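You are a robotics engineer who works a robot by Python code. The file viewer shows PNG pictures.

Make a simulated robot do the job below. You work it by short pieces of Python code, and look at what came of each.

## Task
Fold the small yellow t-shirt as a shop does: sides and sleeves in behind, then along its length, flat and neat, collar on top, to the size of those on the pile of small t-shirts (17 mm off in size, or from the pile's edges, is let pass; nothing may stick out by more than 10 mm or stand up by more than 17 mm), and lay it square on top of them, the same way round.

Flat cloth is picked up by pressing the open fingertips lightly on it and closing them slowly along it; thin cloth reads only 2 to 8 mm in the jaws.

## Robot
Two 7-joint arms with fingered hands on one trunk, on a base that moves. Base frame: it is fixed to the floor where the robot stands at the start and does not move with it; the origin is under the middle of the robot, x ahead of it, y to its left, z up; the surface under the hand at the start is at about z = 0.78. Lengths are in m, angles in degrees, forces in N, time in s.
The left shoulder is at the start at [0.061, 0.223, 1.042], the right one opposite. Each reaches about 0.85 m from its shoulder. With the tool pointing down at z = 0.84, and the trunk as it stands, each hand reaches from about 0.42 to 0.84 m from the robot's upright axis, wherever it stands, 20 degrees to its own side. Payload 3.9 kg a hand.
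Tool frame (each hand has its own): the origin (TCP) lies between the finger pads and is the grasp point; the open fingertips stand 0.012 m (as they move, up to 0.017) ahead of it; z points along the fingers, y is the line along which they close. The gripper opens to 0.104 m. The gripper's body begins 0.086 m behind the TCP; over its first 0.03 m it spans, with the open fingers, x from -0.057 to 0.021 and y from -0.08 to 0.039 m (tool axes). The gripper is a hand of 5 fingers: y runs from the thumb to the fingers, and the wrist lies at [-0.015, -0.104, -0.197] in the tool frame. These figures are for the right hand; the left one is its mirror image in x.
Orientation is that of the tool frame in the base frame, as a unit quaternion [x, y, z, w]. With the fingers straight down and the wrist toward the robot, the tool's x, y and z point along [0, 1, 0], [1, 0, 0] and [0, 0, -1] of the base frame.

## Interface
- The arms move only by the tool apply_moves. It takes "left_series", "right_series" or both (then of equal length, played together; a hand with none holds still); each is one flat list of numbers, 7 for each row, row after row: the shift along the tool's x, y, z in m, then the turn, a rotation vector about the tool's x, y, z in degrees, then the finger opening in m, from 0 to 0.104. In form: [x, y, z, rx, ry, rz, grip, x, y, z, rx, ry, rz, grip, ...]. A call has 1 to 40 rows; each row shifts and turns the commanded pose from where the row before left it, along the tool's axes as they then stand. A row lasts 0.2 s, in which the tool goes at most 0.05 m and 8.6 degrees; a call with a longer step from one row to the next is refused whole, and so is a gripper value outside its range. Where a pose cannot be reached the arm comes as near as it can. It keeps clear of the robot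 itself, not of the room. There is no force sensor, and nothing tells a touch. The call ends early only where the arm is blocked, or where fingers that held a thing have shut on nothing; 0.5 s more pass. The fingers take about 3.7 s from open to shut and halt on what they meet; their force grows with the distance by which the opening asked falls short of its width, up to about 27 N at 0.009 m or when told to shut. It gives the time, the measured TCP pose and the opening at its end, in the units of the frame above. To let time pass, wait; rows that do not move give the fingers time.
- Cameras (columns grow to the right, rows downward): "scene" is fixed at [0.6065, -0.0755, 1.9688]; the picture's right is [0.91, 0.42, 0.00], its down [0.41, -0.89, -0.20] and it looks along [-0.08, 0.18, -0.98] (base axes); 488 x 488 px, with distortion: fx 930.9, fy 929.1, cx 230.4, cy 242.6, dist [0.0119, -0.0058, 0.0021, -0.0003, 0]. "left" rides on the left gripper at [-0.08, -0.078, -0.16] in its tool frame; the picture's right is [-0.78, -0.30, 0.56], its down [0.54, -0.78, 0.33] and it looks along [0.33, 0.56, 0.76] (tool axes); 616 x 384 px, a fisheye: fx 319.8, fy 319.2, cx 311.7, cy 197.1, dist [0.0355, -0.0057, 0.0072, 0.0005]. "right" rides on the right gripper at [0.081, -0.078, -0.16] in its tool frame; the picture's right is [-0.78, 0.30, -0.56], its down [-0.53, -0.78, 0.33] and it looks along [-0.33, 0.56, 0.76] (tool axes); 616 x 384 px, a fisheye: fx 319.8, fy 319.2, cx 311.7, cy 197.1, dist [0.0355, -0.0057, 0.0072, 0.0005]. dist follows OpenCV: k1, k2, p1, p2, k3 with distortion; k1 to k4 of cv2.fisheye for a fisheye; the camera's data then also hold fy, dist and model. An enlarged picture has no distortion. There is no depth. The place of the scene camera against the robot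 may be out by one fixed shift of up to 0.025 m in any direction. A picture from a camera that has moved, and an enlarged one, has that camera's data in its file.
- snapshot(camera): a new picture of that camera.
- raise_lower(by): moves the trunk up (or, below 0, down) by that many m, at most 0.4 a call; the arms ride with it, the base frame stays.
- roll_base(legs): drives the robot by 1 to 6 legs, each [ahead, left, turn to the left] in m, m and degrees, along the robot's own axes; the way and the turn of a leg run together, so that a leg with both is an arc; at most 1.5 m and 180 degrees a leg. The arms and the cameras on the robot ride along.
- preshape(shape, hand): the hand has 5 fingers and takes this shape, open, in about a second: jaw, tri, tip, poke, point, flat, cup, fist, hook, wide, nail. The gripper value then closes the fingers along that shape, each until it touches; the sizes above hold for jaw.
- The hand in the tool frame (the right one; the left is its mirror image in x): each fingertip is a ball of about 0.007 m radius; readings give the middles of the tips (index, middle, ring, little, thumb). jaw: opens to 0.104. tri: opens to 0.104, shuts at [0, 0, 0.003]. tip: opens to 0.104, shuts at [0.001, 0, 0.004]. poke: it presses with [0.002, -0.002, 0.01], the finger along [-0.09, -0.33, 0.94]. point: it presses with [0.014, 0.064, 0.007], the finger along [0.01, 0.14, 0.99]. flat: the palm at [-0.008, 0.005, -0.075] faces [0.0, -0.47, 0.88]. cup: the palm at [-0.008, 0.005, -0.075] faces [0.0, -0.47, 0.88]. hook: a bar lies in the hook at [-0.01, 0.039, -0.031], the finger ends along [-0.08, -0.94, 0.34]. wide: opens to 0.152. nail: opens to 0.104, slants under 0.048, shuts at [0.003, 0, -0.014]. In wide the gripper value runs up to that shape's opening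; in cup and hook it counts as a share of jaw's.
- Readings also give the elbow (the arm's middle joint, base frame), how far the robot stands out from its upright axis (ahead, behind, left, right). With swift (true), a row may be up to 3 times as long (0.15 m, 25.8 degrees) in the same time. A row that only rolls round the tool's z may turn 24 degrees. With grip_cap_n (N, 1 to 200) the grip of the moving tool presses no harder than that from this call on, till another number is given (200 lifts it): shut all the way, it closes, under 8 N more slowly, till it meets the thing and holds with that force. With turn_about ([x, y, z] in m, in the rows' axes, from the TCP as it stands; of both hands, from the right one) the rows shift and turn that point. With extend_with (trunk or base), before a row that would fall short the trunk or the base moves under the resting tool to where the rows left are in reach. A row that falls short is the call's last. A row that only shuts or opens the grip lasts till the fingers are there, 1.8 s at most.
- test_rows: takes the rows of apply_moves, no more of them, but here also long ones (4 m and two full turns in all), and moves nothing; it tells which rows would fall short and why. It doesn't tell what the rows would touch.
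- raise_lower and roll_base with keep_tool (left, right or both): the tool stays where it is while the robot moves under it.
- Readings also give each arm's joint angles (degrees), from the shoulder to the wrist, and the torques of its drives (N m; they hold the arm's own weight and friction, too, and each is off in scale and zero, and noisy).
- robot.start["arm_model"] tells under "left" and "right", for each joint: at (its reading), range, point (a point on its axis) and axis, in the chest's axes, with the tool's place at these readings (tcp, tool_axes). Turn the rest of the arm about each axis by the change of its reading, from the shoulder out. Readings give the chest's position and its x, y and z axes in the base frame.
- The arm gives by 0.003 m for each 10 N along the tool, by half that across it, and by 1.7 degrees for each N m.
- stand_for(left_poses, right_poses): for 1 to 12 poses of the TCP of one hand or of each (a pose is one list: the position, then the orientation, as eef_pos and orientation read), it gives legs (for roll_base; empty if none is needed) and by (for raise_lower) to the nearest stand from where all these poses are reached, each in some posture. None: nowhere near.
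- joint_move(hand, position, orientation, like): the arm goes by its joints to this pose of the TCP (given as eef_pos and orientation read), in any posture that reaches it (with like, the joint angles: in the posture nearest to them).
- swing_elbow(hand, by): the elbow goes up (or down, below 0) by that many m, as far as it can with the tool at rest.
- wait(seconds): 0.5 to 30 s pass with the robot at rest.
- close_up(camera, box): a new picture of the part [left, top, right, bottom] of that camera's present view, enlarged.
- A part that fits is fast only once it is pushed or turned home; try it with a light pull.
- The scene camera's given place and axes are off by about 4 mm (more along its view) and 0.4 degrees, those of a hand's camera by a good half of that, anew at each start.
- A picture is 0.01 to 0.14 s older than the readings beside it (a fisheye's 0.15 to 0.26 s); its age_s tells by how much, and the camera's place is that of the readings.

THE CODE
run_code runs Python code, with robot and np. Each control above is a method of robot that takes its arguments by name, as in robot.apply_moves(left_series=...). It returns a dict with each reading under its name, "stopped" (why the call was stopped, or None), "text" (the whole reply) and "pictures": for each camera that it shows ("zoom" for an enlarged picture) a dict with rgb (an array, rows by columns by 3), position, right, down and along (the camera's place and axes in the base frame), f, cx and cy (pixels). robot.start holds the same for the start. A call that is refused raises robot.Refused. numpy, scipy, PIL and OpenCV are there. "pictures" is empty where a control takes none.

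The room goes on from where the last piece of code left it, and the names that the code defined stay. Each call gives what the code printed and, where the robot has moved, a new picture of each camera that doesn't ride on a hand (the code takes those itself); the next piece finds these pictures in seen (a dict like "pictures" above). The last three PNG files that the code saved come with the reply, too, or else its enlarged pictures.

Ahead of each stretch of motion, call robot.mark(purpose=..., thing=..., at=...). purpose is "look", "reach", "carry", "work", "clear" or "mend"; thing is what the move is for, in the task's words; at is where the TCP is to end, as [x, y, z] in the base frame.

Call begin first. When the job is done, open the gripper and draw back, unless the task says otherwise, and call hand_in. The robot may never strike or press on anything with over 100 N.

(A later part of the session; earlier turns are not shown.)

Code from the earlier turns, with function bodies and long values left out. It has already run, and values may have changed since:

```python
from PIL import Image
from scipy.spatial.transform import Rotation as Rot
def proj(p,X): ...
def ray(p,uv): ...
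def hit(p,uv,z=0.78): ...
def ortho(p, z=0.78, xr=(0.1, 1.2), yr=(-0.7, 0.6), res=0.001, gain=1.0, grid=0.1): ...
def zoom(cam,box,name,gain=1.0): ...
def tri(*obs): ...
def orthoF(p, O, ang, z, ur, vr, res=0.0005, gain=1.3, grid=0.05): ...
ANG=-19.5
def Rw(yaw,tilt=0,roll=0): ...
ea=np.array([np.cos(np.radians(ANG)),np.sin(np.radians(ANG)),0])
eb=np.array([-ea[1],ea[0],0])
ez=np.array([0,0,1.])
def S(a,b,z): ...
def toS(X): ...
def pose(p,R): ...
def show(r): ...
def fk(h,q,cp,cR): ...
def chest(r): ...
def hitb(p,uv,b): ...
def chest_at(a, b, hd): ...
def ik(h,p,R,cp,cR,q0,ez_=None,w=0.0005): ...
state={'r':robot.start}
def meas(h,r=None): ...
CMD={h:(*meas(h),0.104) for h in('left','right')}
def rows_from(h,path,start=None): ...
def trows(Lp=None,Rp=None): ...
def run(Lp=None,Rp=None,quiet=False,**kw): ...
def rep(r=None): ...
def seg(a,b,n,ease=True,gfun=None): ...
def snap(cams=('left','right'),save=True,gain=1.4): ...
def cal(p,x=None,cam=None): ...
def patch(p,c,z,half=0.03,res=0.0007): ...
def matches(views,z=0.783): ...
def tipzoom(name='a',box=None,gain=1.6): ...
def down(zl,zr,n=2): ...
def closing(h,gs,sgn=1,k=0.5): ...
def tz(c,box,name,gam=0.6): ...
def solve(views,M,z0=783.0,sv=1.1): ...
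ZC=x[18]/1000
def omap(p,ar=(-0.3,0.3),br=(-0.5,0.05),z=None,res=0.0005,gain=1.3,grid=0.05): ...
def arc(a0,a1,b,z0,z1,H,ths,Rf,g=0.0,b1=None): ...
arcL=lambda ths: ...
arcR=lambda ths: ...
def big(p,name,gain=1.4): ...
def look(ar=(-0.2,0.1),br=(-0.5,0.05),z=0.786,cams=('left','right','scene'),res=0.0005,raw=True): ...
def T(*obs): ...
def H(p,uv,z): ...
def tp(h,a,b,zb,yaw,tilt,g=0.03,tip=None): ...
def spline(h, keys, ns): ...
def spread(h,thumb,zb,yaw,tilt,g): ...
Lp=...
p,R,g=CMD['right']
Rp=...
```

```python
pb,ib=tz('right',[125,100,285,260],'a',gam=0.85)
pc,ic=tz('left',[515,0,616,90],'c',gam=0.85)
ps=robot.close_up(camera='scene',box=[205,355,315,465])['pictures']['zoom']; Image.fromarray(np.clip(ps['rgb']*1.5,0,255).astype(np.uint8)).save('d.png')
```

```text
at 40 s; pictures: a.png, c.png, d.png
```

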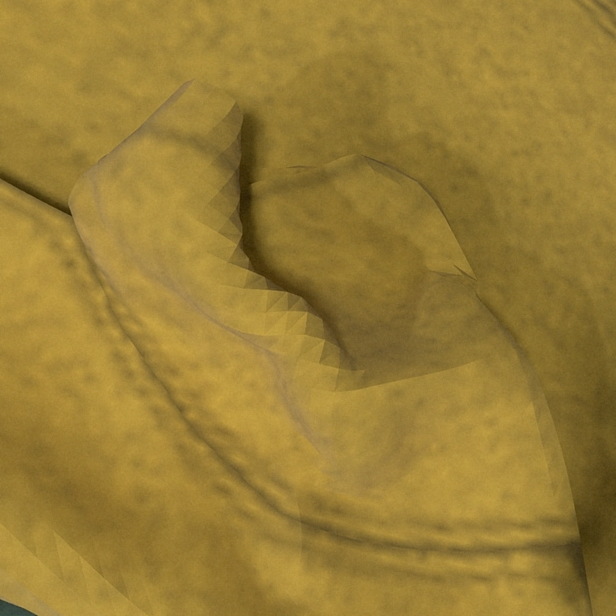

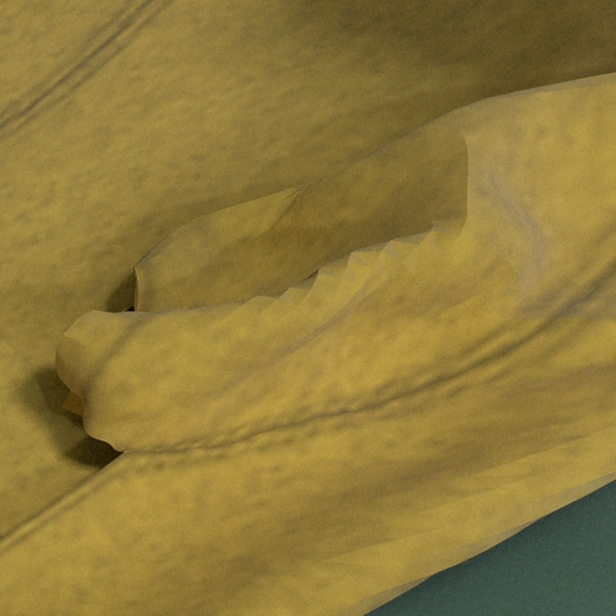

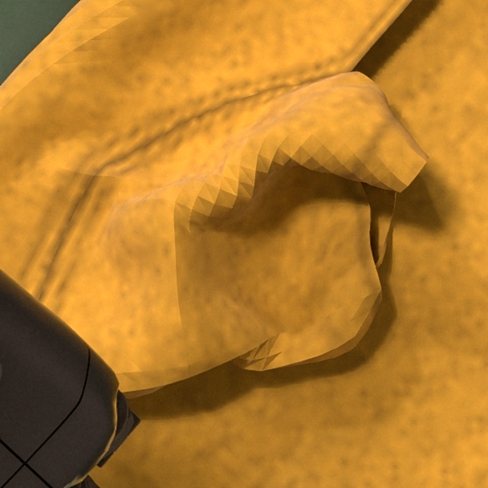

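```python
print('corner',T((pb,(190,79)),(pc,(97,311))),T((pb,(190,79)),(ps,(427,157))))
print('corner2',T((pb,(236,101)),(ps,(401,191))),T((pc,(97,311)),(ps,(401,191))),T((pc,(64,334)),(ps,(427,157))))
print('top corner',T((pb,(360,154)),(ps,(380,291))),T((pc,(137,265)),(ps,(380,291))))
print('notch',T((pb,(474,277)),(ps,(245,360))),T((pc,(302,187)),(ps,(245,360))))
print('ridge end',T((pb,(338,390)),(ps,(176,207))),T((pc,(466,218)),(ps,(176,207))))
print('ridge mid',T((pb,(243,245)),(ps,(295,145))))
print('armpit',T((pb,(71,214)),(pc,(121,452))))
Image.fromarray(np.hstack([omap(q,(-0.1,0.1),(-0.44,-0.23),z=0.792,res=0.0003,grid=0.02) for q in (ps,pb)])).save('b.png')
```

```text
corner (array([ 0.013, -0.266,  0.825]), [0.001, 0.001]) (array([ 0.02 , -0.263,  0.813]), [0.0004, 0.0004])
corner2 (array([ 0.021, -0.274,  0.814]), [0.0008, 0.0008]) (array([ 0.021, -0.274,  0.811]), [0.0003, 0.0003]) (array([ 0.019, -0.263,  0.815]), [0.0009, 0.0009])
top corner (array([ 0.037, -0.298,  0.798]), [0.0003, 0.0003]) (array([ 0.036, -0.298,  0.798]), [0.0008, 0.0008])
notch (array([ 0.023, -0.337,  0.803]), [0.0014, 0.0014]) (array([ 0.025, -0.337,  0.795]), [0.0022, 0.0022])
ridge end (array([-0.021, -0.322,  0.811]), [0.0004, 0.0004]) (array([-0.021, -0.322,  0.816]), [0.0008, 0.0008])
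ridge mid (array([-0.009, -0.289,  0.821]), [0.0024, 0.0024])
armpit (array([-0.012, -0.259,  0.795]), [0.0002, 0.0002])
at 40 s; pictures: b.png
```

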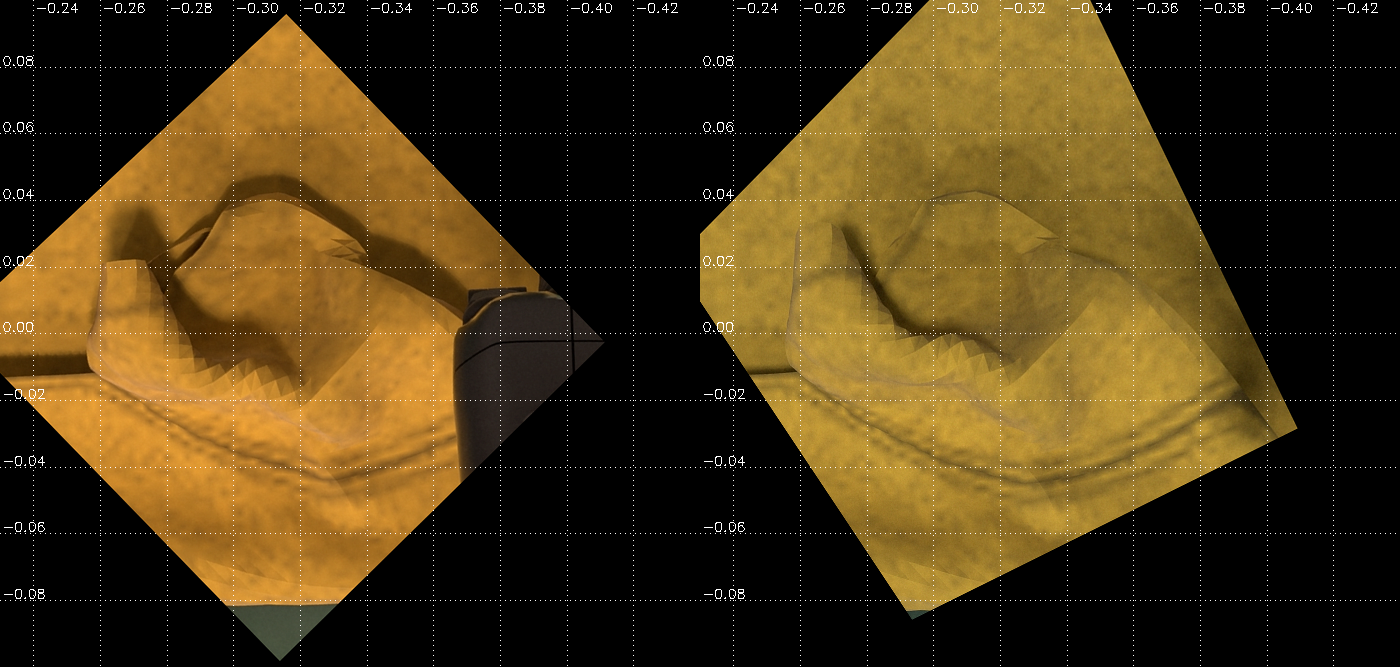

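```python
def ftip(h,g): return np.array([-0.0025 if h=='right' else 0.0022,g/2+0.0074,0.004])
gL=0.014
def lp(a,b,zb): return tp('left',a,b,zb,-48,-4,gL,tip=ftip('left',gL))
def rp(a,b,zb,yaw=48): return tp('right',a,b,zb,yaw,0,0.014,tip=np.array([-0.002,0,0.004]))
Lp=spline('left',[lp(-0.034,-0.245,0.825),lp(-0.032,-0.25,0.7845),lp(-0.043,-0.25,0.7838)],[8,4,3])
Rp=spline('right',[rp(0.012,-0.32,0.85),rp(0.019,-0.313,0.83),rp(0.02,-0.312,0.7855)],[8,3,4])
r=trows(Lp,Rp)
```

```text
every row is in reach
left fingertips at the last pose, as now bent (base frame): [[0.619, 0.024, 0.79], [0.634, 0.031, 0.79], [0.65, 0.037, 0.794], [0.665, 0.04, 0.806], [0.607, 0.068, 0.794]]
right fingertips at the last pose, as now bent (base frame): [[0.677, -0.027, 0.792], [0.685, -0.041, 0.792], [0.693, -0.056, 0.796], [0.702, -0.069, 0.808], [0.64, -0.053, 0.793]]
at 40 s; pictures: scene
```

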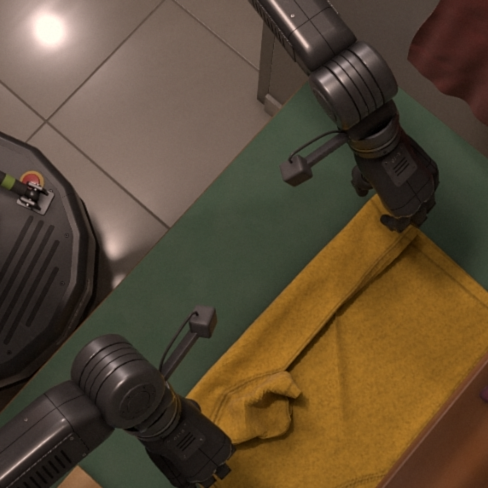

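```python
robot.mark(purpose='mend',thing='near sleeve of the yellow t-shirt (pin the flap, draw the sleeve flat)',at=[float(v) for v in rp(0.052,-0.34,0.7855)[0]])
r=run(Lp,Rp)
Rp=spline('right',[rp(0.048,-0.337,0.7852)],[7])
r=run(None,Rp)
P9=look(ar=(-0.13,0.1))
```

```text
t 43.4 stopped None base [-0.0018, 0.0022, 0.1] chest [0.0246, -0.0, 1.0488]
left S [-0.054 -0.243  0.797] err mm [ 0.1 -2.5  2.3] rot [-0.1 -0.1 -0.2] gap 0.0157 elbow [-0.386 -0.051  1.011]
   tips(tool mm) [[-5.2, 14.8, 3.4], [10.9, 14.3, 3.2], [28.6, 15.1, 0.1], [41.5, 17.0, -11.6], [0.0, -15.3, 3.0]]
   q [94.1, 23.9, -86.6, 69.7, 98.0, -58.4, -25.6] tq [24.79, 0.91, 6.78, 0.99, 0.34, -0.05, 0.08]
right S [ 0.017 -0.311  0.797] err mm [-1.3 -0.8  2. ] rot [-0.1  0.1  0.2] gap 0.0132 elbow [-0.159 -0.677  1.047]
   tips(tool mm) [[4.9, 13.8, 4.0], [-11.0, 13.8, 3.7], [-26.8, 13.8, 0.4], [-42.8, 16.3, -12.2], [0.2, -14.3, 3.8]]
   q [101.9, 22.0, -101.4, 74.2, -104.8, 46.7, -147.5] tq [14.99, -2.22, 6.93, -0.11, -0.12, -0.53, 0.05]
t 46.1 stopped None base [-0.0018, 0.0022, 0.1] chest [0.0249, -0.0002, 1.0487]
left S [-0.054 -0.244  0.797] err mm [-0.  -2.6  2. ] rot [ 0.  -0.1 -0.1] gap 0.016 elbow [-0.386 -0.051  1.011]
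   tips(tool mm) [[-7.8, 14.0, 3.4], [10.9, 14.3, 3.2], [26.8, 15.5, -0.1], [41.5, 17.0, -11.6], [0.0, -15.3, 3.0]]
   q [94.1, 23.9, -86.6, 69.8, 98.0, -58.5, -25.6] tq [25.27, 1.81, 7.1, 0.6, 0.1, 0.38, 0.02]
right S [ 0.045 -0.336  0.796] err mm [-1.5 -0.5  1.2] rot [0.  0.  0.1] gap 0.0095 elbow [-0.159 -0.688  1.042]
   tips(tool mm) [[5.6, 8.9, 3.3], [-11.4, 12.1, 4.1], [-27.5, 7.4, 1.6], [-41.4, 9.4, -11.7], [1.1, -9.2, 1.4]]
   q [101.0, 24.1, -100.2, 70.3, -100.7, 46.0, -155.6] tq [16.6, -1.74, 7.41, 0.48, -0.12, -0.6, 0.09]
at 46 s; pictures: scene, left.png, right.png, b.png
```

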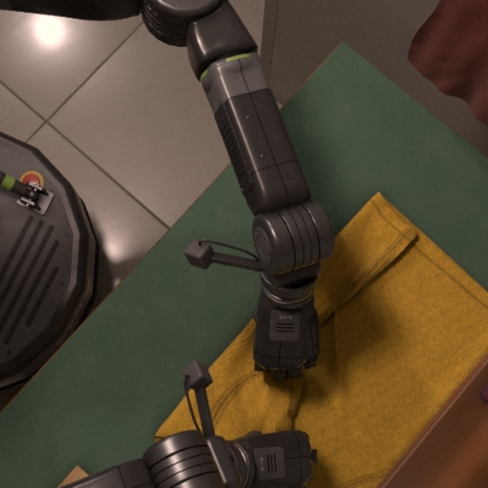

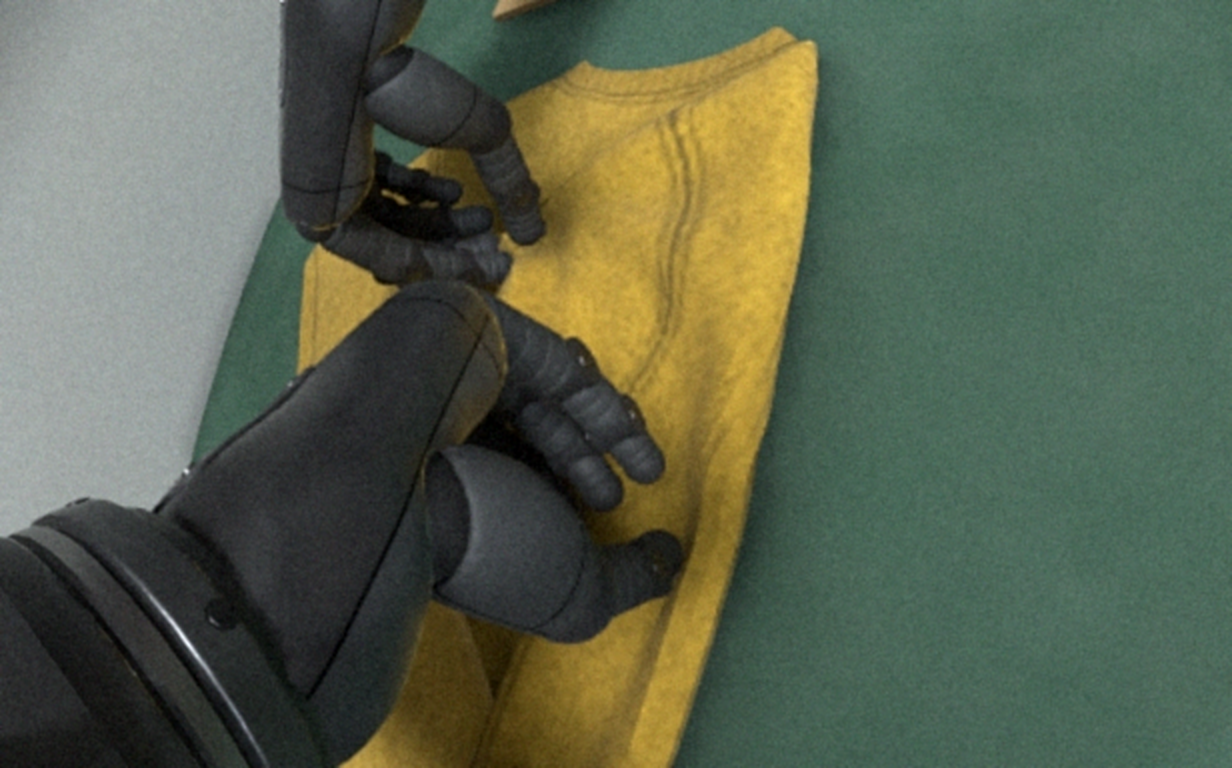

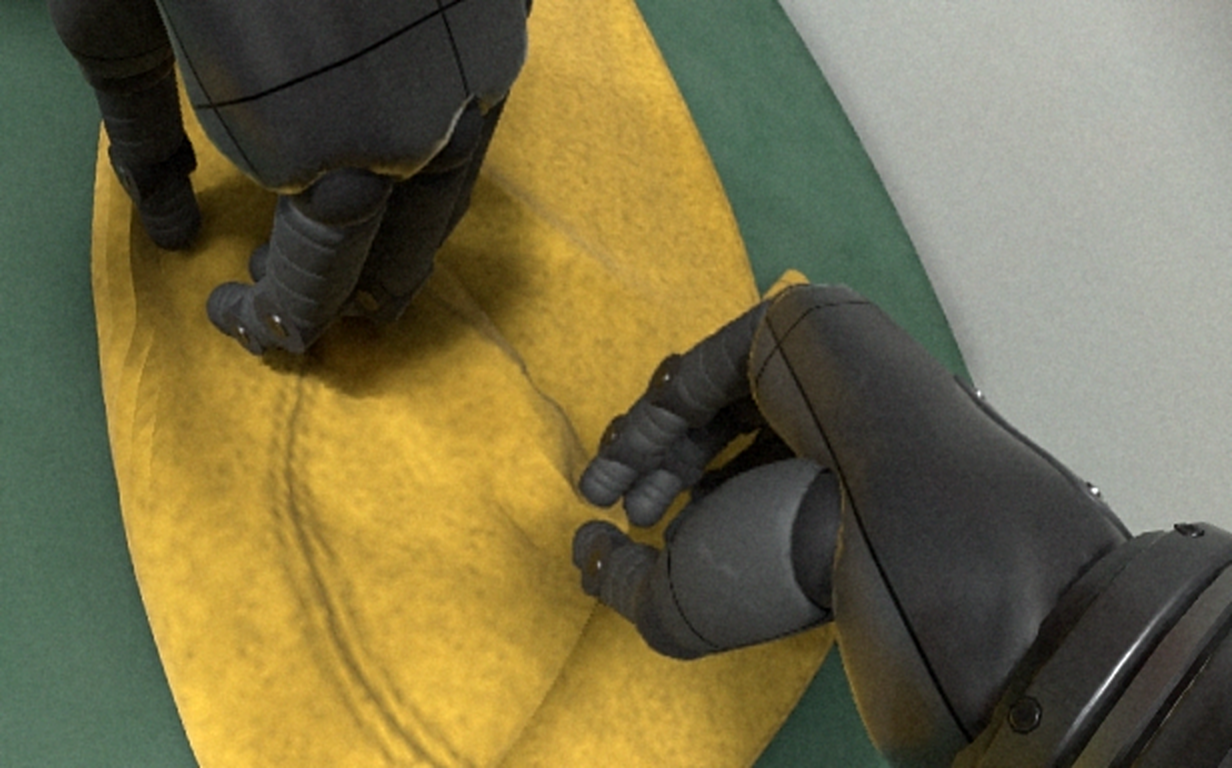

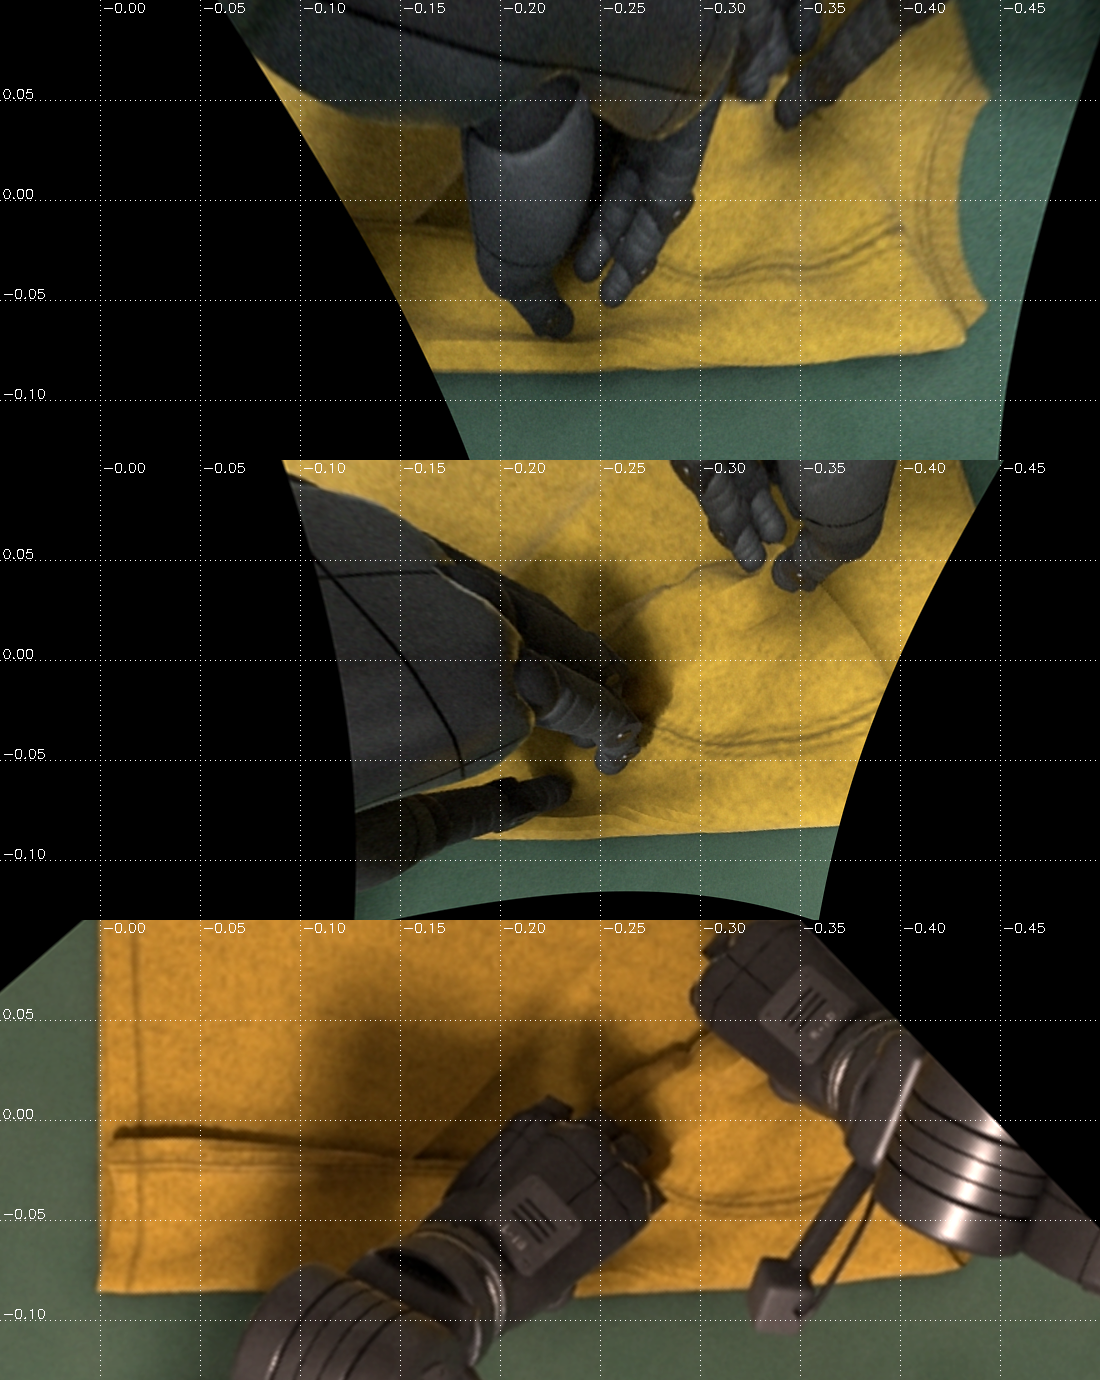

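```python
robot.mark(purpose='mend',thing='shoulder end of the near fold (ease it out to its line)',at=[float(v) for v in rp(-0.058,-0.382,0.7855)[0]])
Rp=spline('right',[rp(0.047,-0.338,0.80),rp(0.01,-0.36,0.822),rp(-0.028,-0.378,0.803),rp(-0.03,-0.379,0.7852),rp(-0.059,-0.383,0.7852)],[2,3,3,2,6])
r=run(None,Rp)
P9=look(ar=(-0.13,0.1))
```

```text
t 49.9 stopped None base [-0.0018, 0.0022, 0.1] chest [0.0249, -0.0003, 1.0476]
left S [-0.054 -0.243  0.797] err mm [-0.  -2.3  2. ] rot [ 0.1 -0.1 -0.2] gap 0.0098 elbow [-0.386 -0.051  1.01 ]
   tips(tool mm) [[-5.7, 14.0, 3.7], [10.8, 10.5, 4.2], [26.5, 8.0, -0.4], [42.9, 10.1, -12.4], [-0.7, -11.1, 2.8]]
   q [94.3, 23.9, -86.5, 69.8, 98.0, -58.6, -25.5] tq [25.51, 0.36, 7.0, 0.59, 0.13, 0.5, 0.07]
right S [-0.061 -0.382  0.796] err mm [-1.  -0.1  1.4] rot [-0.1  0.1  0.1] gap 0.0154 elbow [-0.17  -0.763  1.056]
   tips(tool mm) [[5.9, 13.6, 2.7], [-11.1, 14.4, 3.8], [-26.5, 14.9, -0.4], [-43.0, 16.4, -12.0], [-0.6, -15.5, 2.2]]
   q [104.6, 37.3, -103.8, 103.2, -117.4, 50.7, -130.4] tq [12.77, -2.35, 7.13, 1.32, -0.15, -0.42, 0.06]
at 50 s; pictures: scene, left.png, right.png, b.png
```

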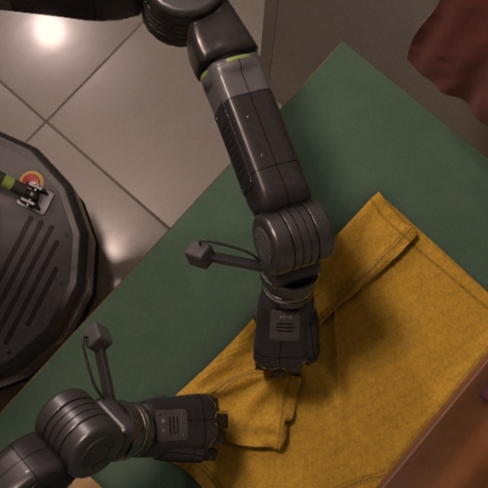

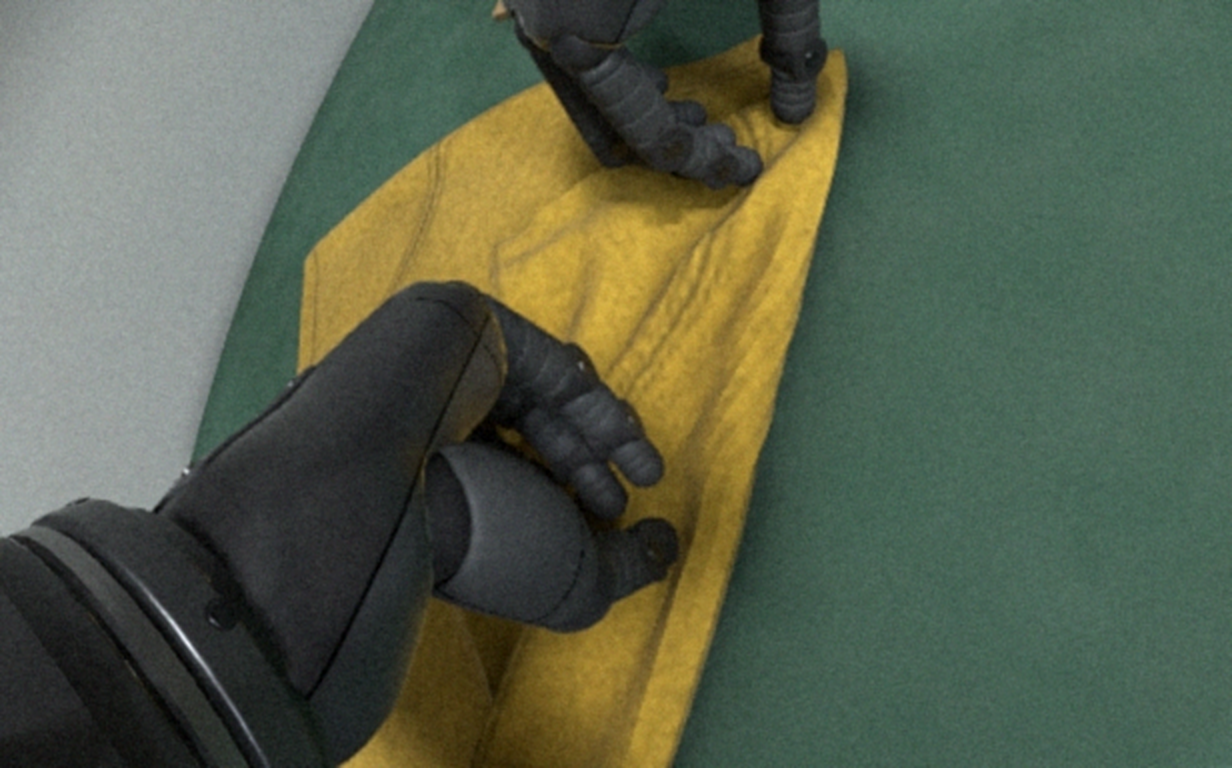

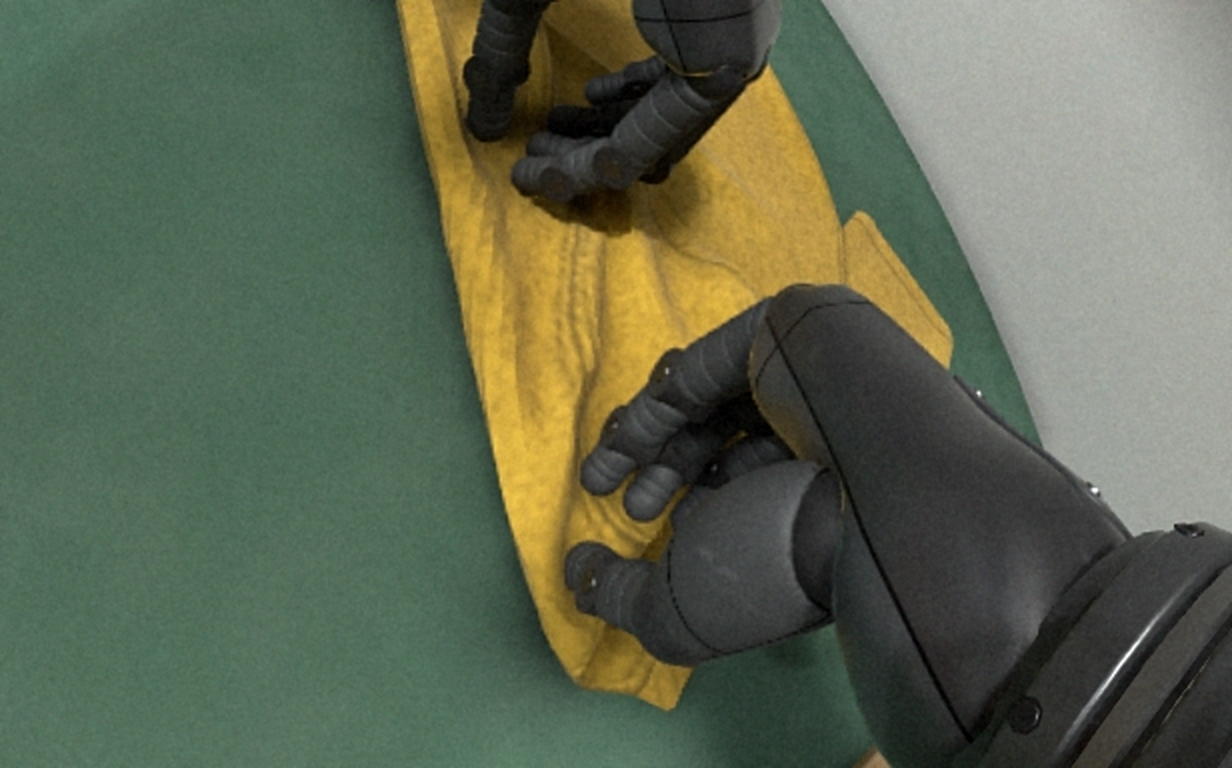

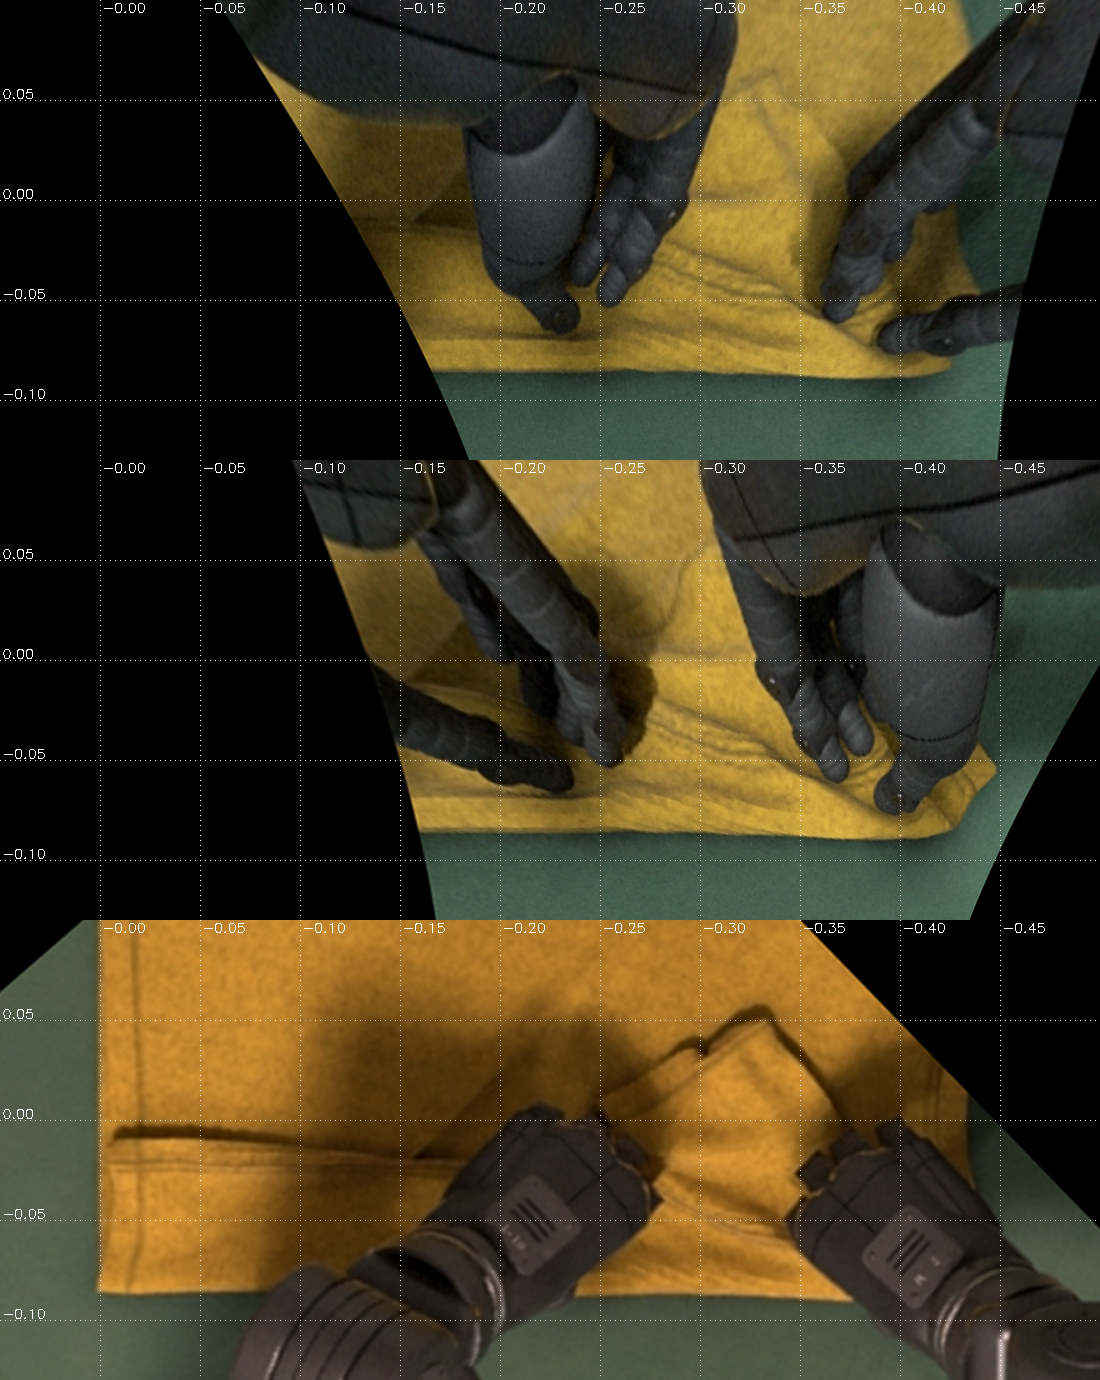

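```python
fwd=np.array([0.14,0,0])
hl=(S(0.135,-0.04,0.865)-fwd,Rw(ANG,0),0.03); hr=(S(0.205,-0.335,0.865)-fwd,Rw(ANG-18,0),0.026)
up=lambda h,dz,g=None:(CMD[h][0]+dz*ez,CMD[h][1],CMD[h][2] if g is None else g)
Lp=spline('left',[up('left',0.022),hl],[3,9]); Rp=spline('right',[up('right',0.022),hr],[3,9])
robot.mark(purpose='reach',thing='far side of the yellow t-shirt (hem corner and sleeve)',at=[float(v) for v in S(0.228,-0.332,0.793)])
r=run(Lp,Rp)
P10=look(ar=(-0.13,0.3),cams=('right','scene'))
```

```text
t 53.0 stopped None base [-0.0018, 0.0022, 0.1] chest [0.0254, 0.0004, 1.048]
left S [ 0.004 -0.088  0.866] err mm [ 0.5 -1.7  1.2] rot [ 0.1 -0.1  0.3] gap 0.0308 elbow [-0.403 -0.03   1.058]
   tips(tool mm) [[-5.3, 21.8, 4.4], [11.0, 21.1, 3.4], [27.7, 23.4, 0.1], [42.9, 24.0, -12.1], [-0.2, -23.6, 3.1]]
   q [103.6, 28.8, -91.7, 60.5, 83.8, -55.1, 14.6] tq [27.7, -0.57, 8.09, -1.04, -0.22, 0.92, 0.05]
right S [ 0.071 -0.382  0.866] err mm [-2.4  0.1  1.3] rot [ 0.   0.3 -0.1] gap 0.0255 elbow [-0.165 -0.64   1.086]
   tips(tool mm) [[6.2, 20.2, 4.3], [-11.0, 19.8, 3.9], [-27.0, 21.0, 0.0], [-43.2, 21.9, -12.2], [-0.4, -20.6, 2.5]]
   q [108.9, 15.5, -100.9, 65.9, -116.1, 84.2, -89.9] tq [17.4, -2.1, 6.92, -0.71, -0.52, 0.03, 0.03]
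at 53 s; pictures: scene, right.png, b.png
```

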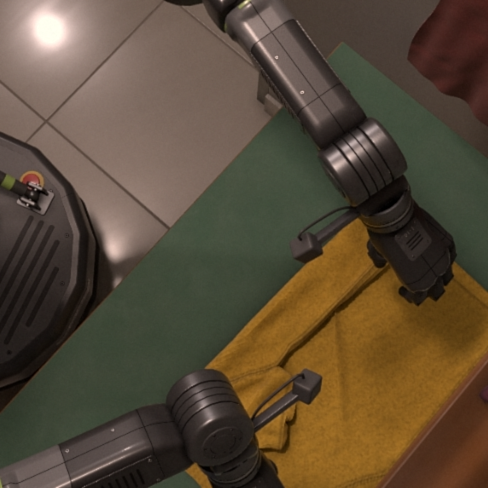

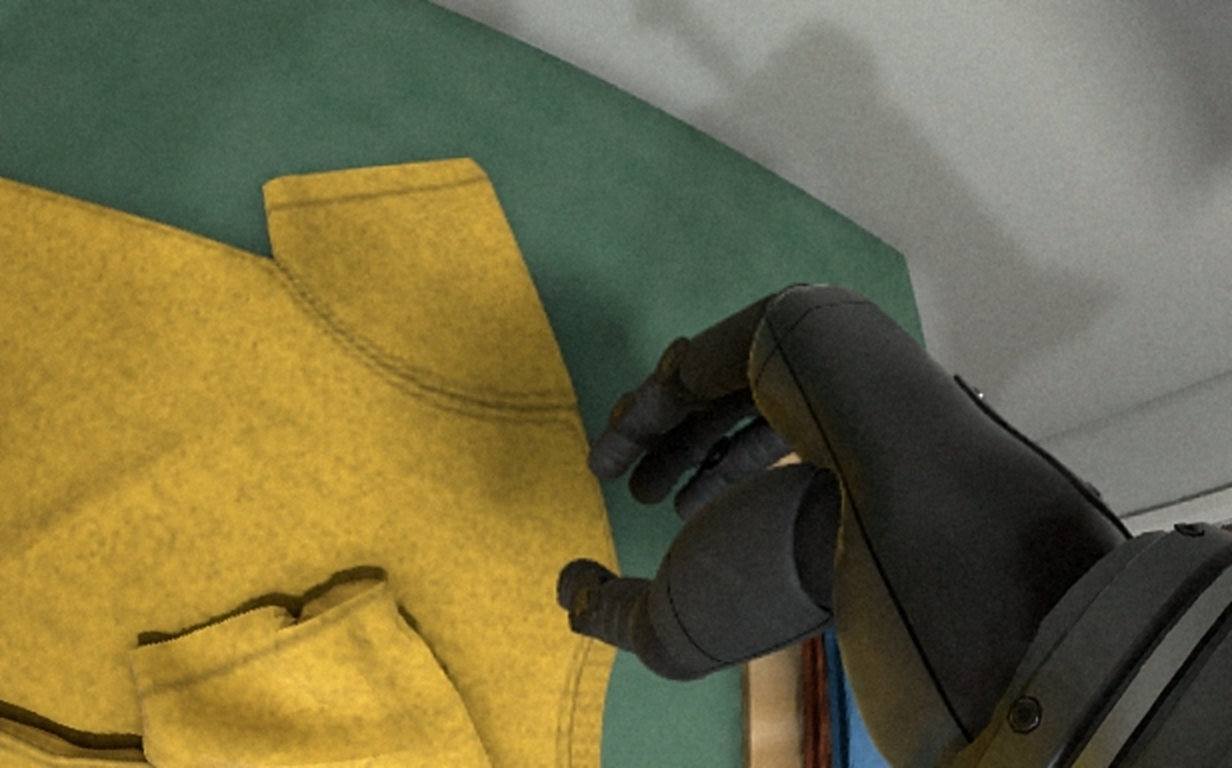

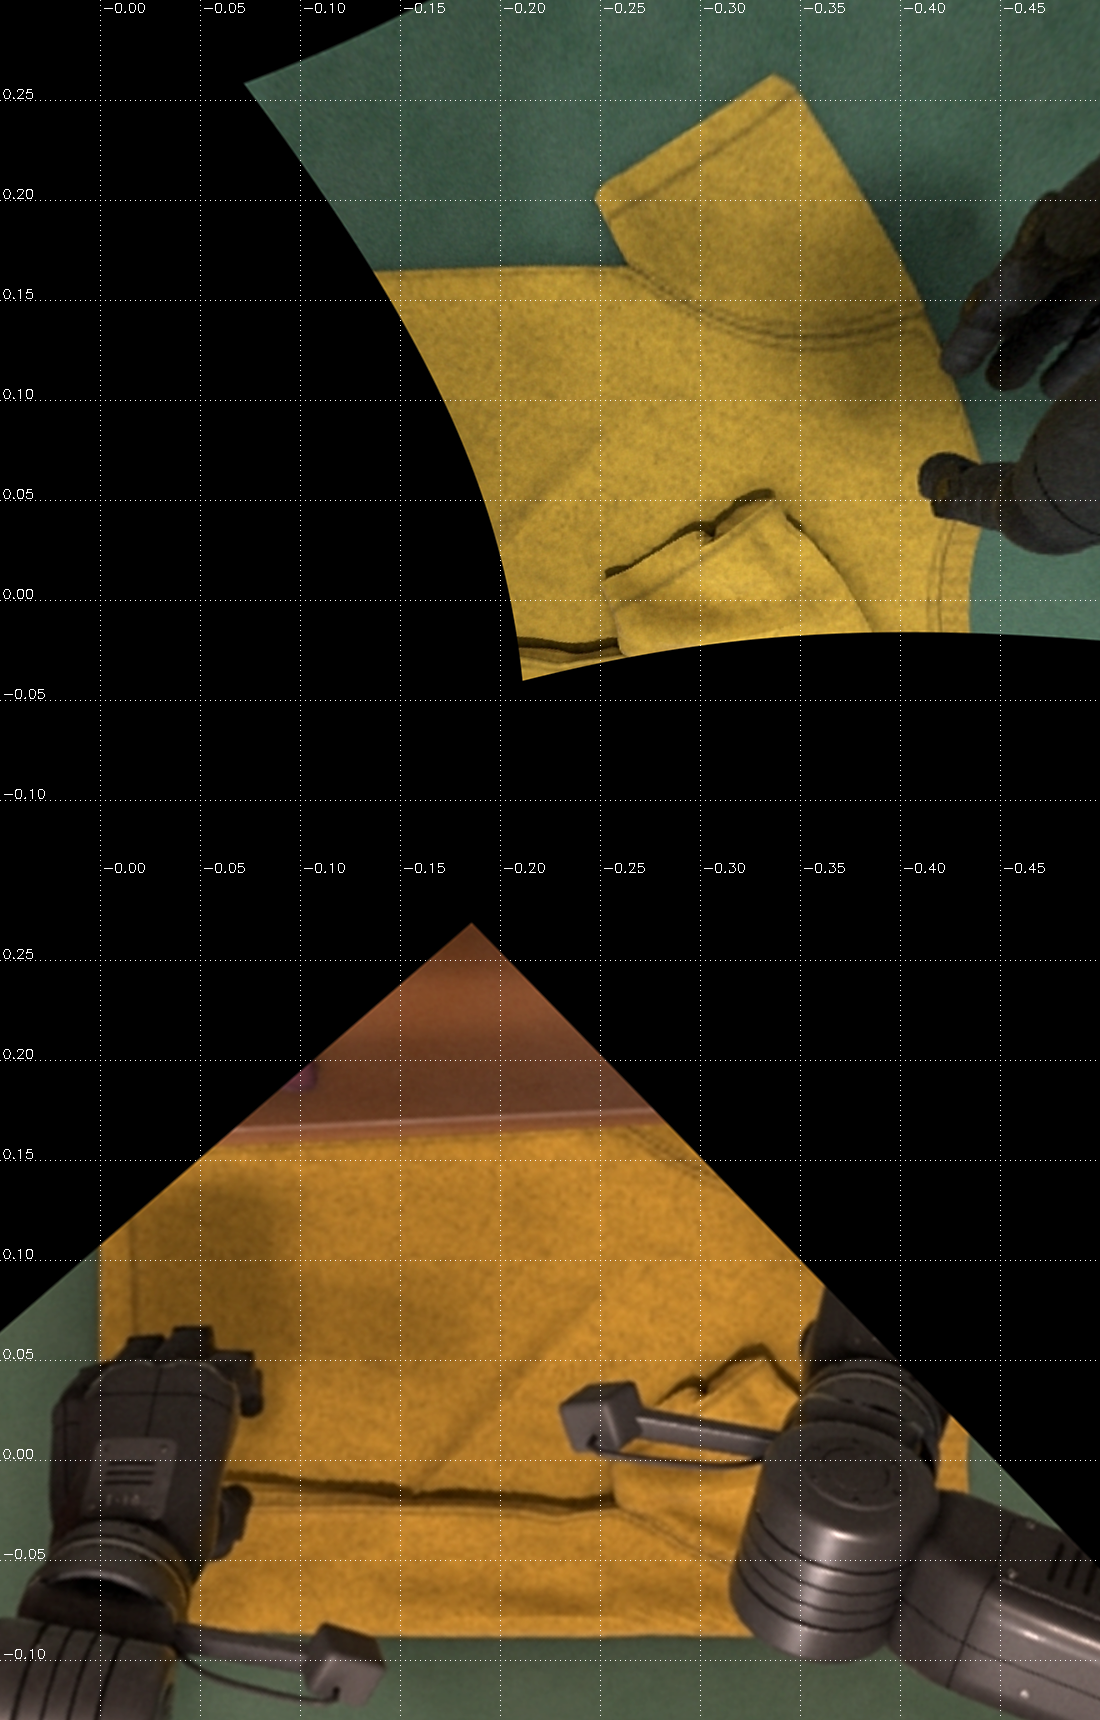

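```python
def resync(r,old):
    # carry the commanded poses along with the base
    x0,y0,h0=old; x1,y1,h1=r['robot x, y, heading']
    Rz=Rot.from_euler('z',h1-h0,degrees=True).as_matrix()
    for h in CMD:
        p,R,g=CMD[h]; CMD[h]=(np.array([x1,y1,0])+Rz@(p-np.array([x0,y0,0])),Rz@R,g)
def roll(legs,**kw):
    old=state['r']['robot x, y, heading']; r=robot.roll_base(legs=legs,**kw); state['r']=r; resync(r,old); rep(r); return r
r=roll([[0.14,0,0]])
print(r['text'][:200], r['stands out'])
P11=look(ar=(-0.05,0.3),cams=('left','right'),z=ZC)
```

```text
t 55.1 stopped None base [0.1353, 0.0004, -0.3] chest [0.1617, 0.0003, 1.048]
left S [ 0.133 -0.045  0.866] err mm [-3.   2.4  1.1] rot [-0.  -0.2  0.1] gap 0.0308 elbow [-0.274  0.016  1.058]
   tips(tool mm) [[-5.3, 21.8, 4.4], [11.0, 21.1, 3.4], [27.7, 23.4, 0.1], [42.9, 24.0, -12.1], [-0.2, -23.6, 3.1]]
   q [103.6, 28.9, -91.6, 60.7, 83.8, -55.1, 14.6] tq [27.85, -0.06, 7.79, -1.47, -0.05, 1.04, 0.02]
right S [ 0.199 -0.338  0.866] err mm [-4.5  4.3  1.3] rot [ 0.1  0.1 -0.3] gap 0.0255 elbow [-0.036 -0.596  1.086]
   tips(tool mm) [[6.2, 20.2, 4.3], [-11.0, 19.8, 3.9], [-27.0, 21.0, 0.0], [-43.2, 21.9, -12.2], [-0.4, -20.6, 2.5]]
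   q [108.9, 15.5, -100.9, 65.9, -116.1, 84.2, -89.9] tq [17.48, -1.44, 6.47, -0.85, -0.62, -0.12, 0.02]
t: 55.1
left_eef_pos: [0.8583, 0.1703, 0.8661]
left_orientation: [0.819, 0.574, -0.001, 0.001]
left_finger_gap: 0.0308
left_shape: jaw
left_fingertips: [[-0.0053, 0.0218, 0.0044], [0.011, 0.0211, 0.00 [0.79, 0.43, 0.43, 0.36]
at 55 s; pictures: scene, left.png, right.png, b.png
```

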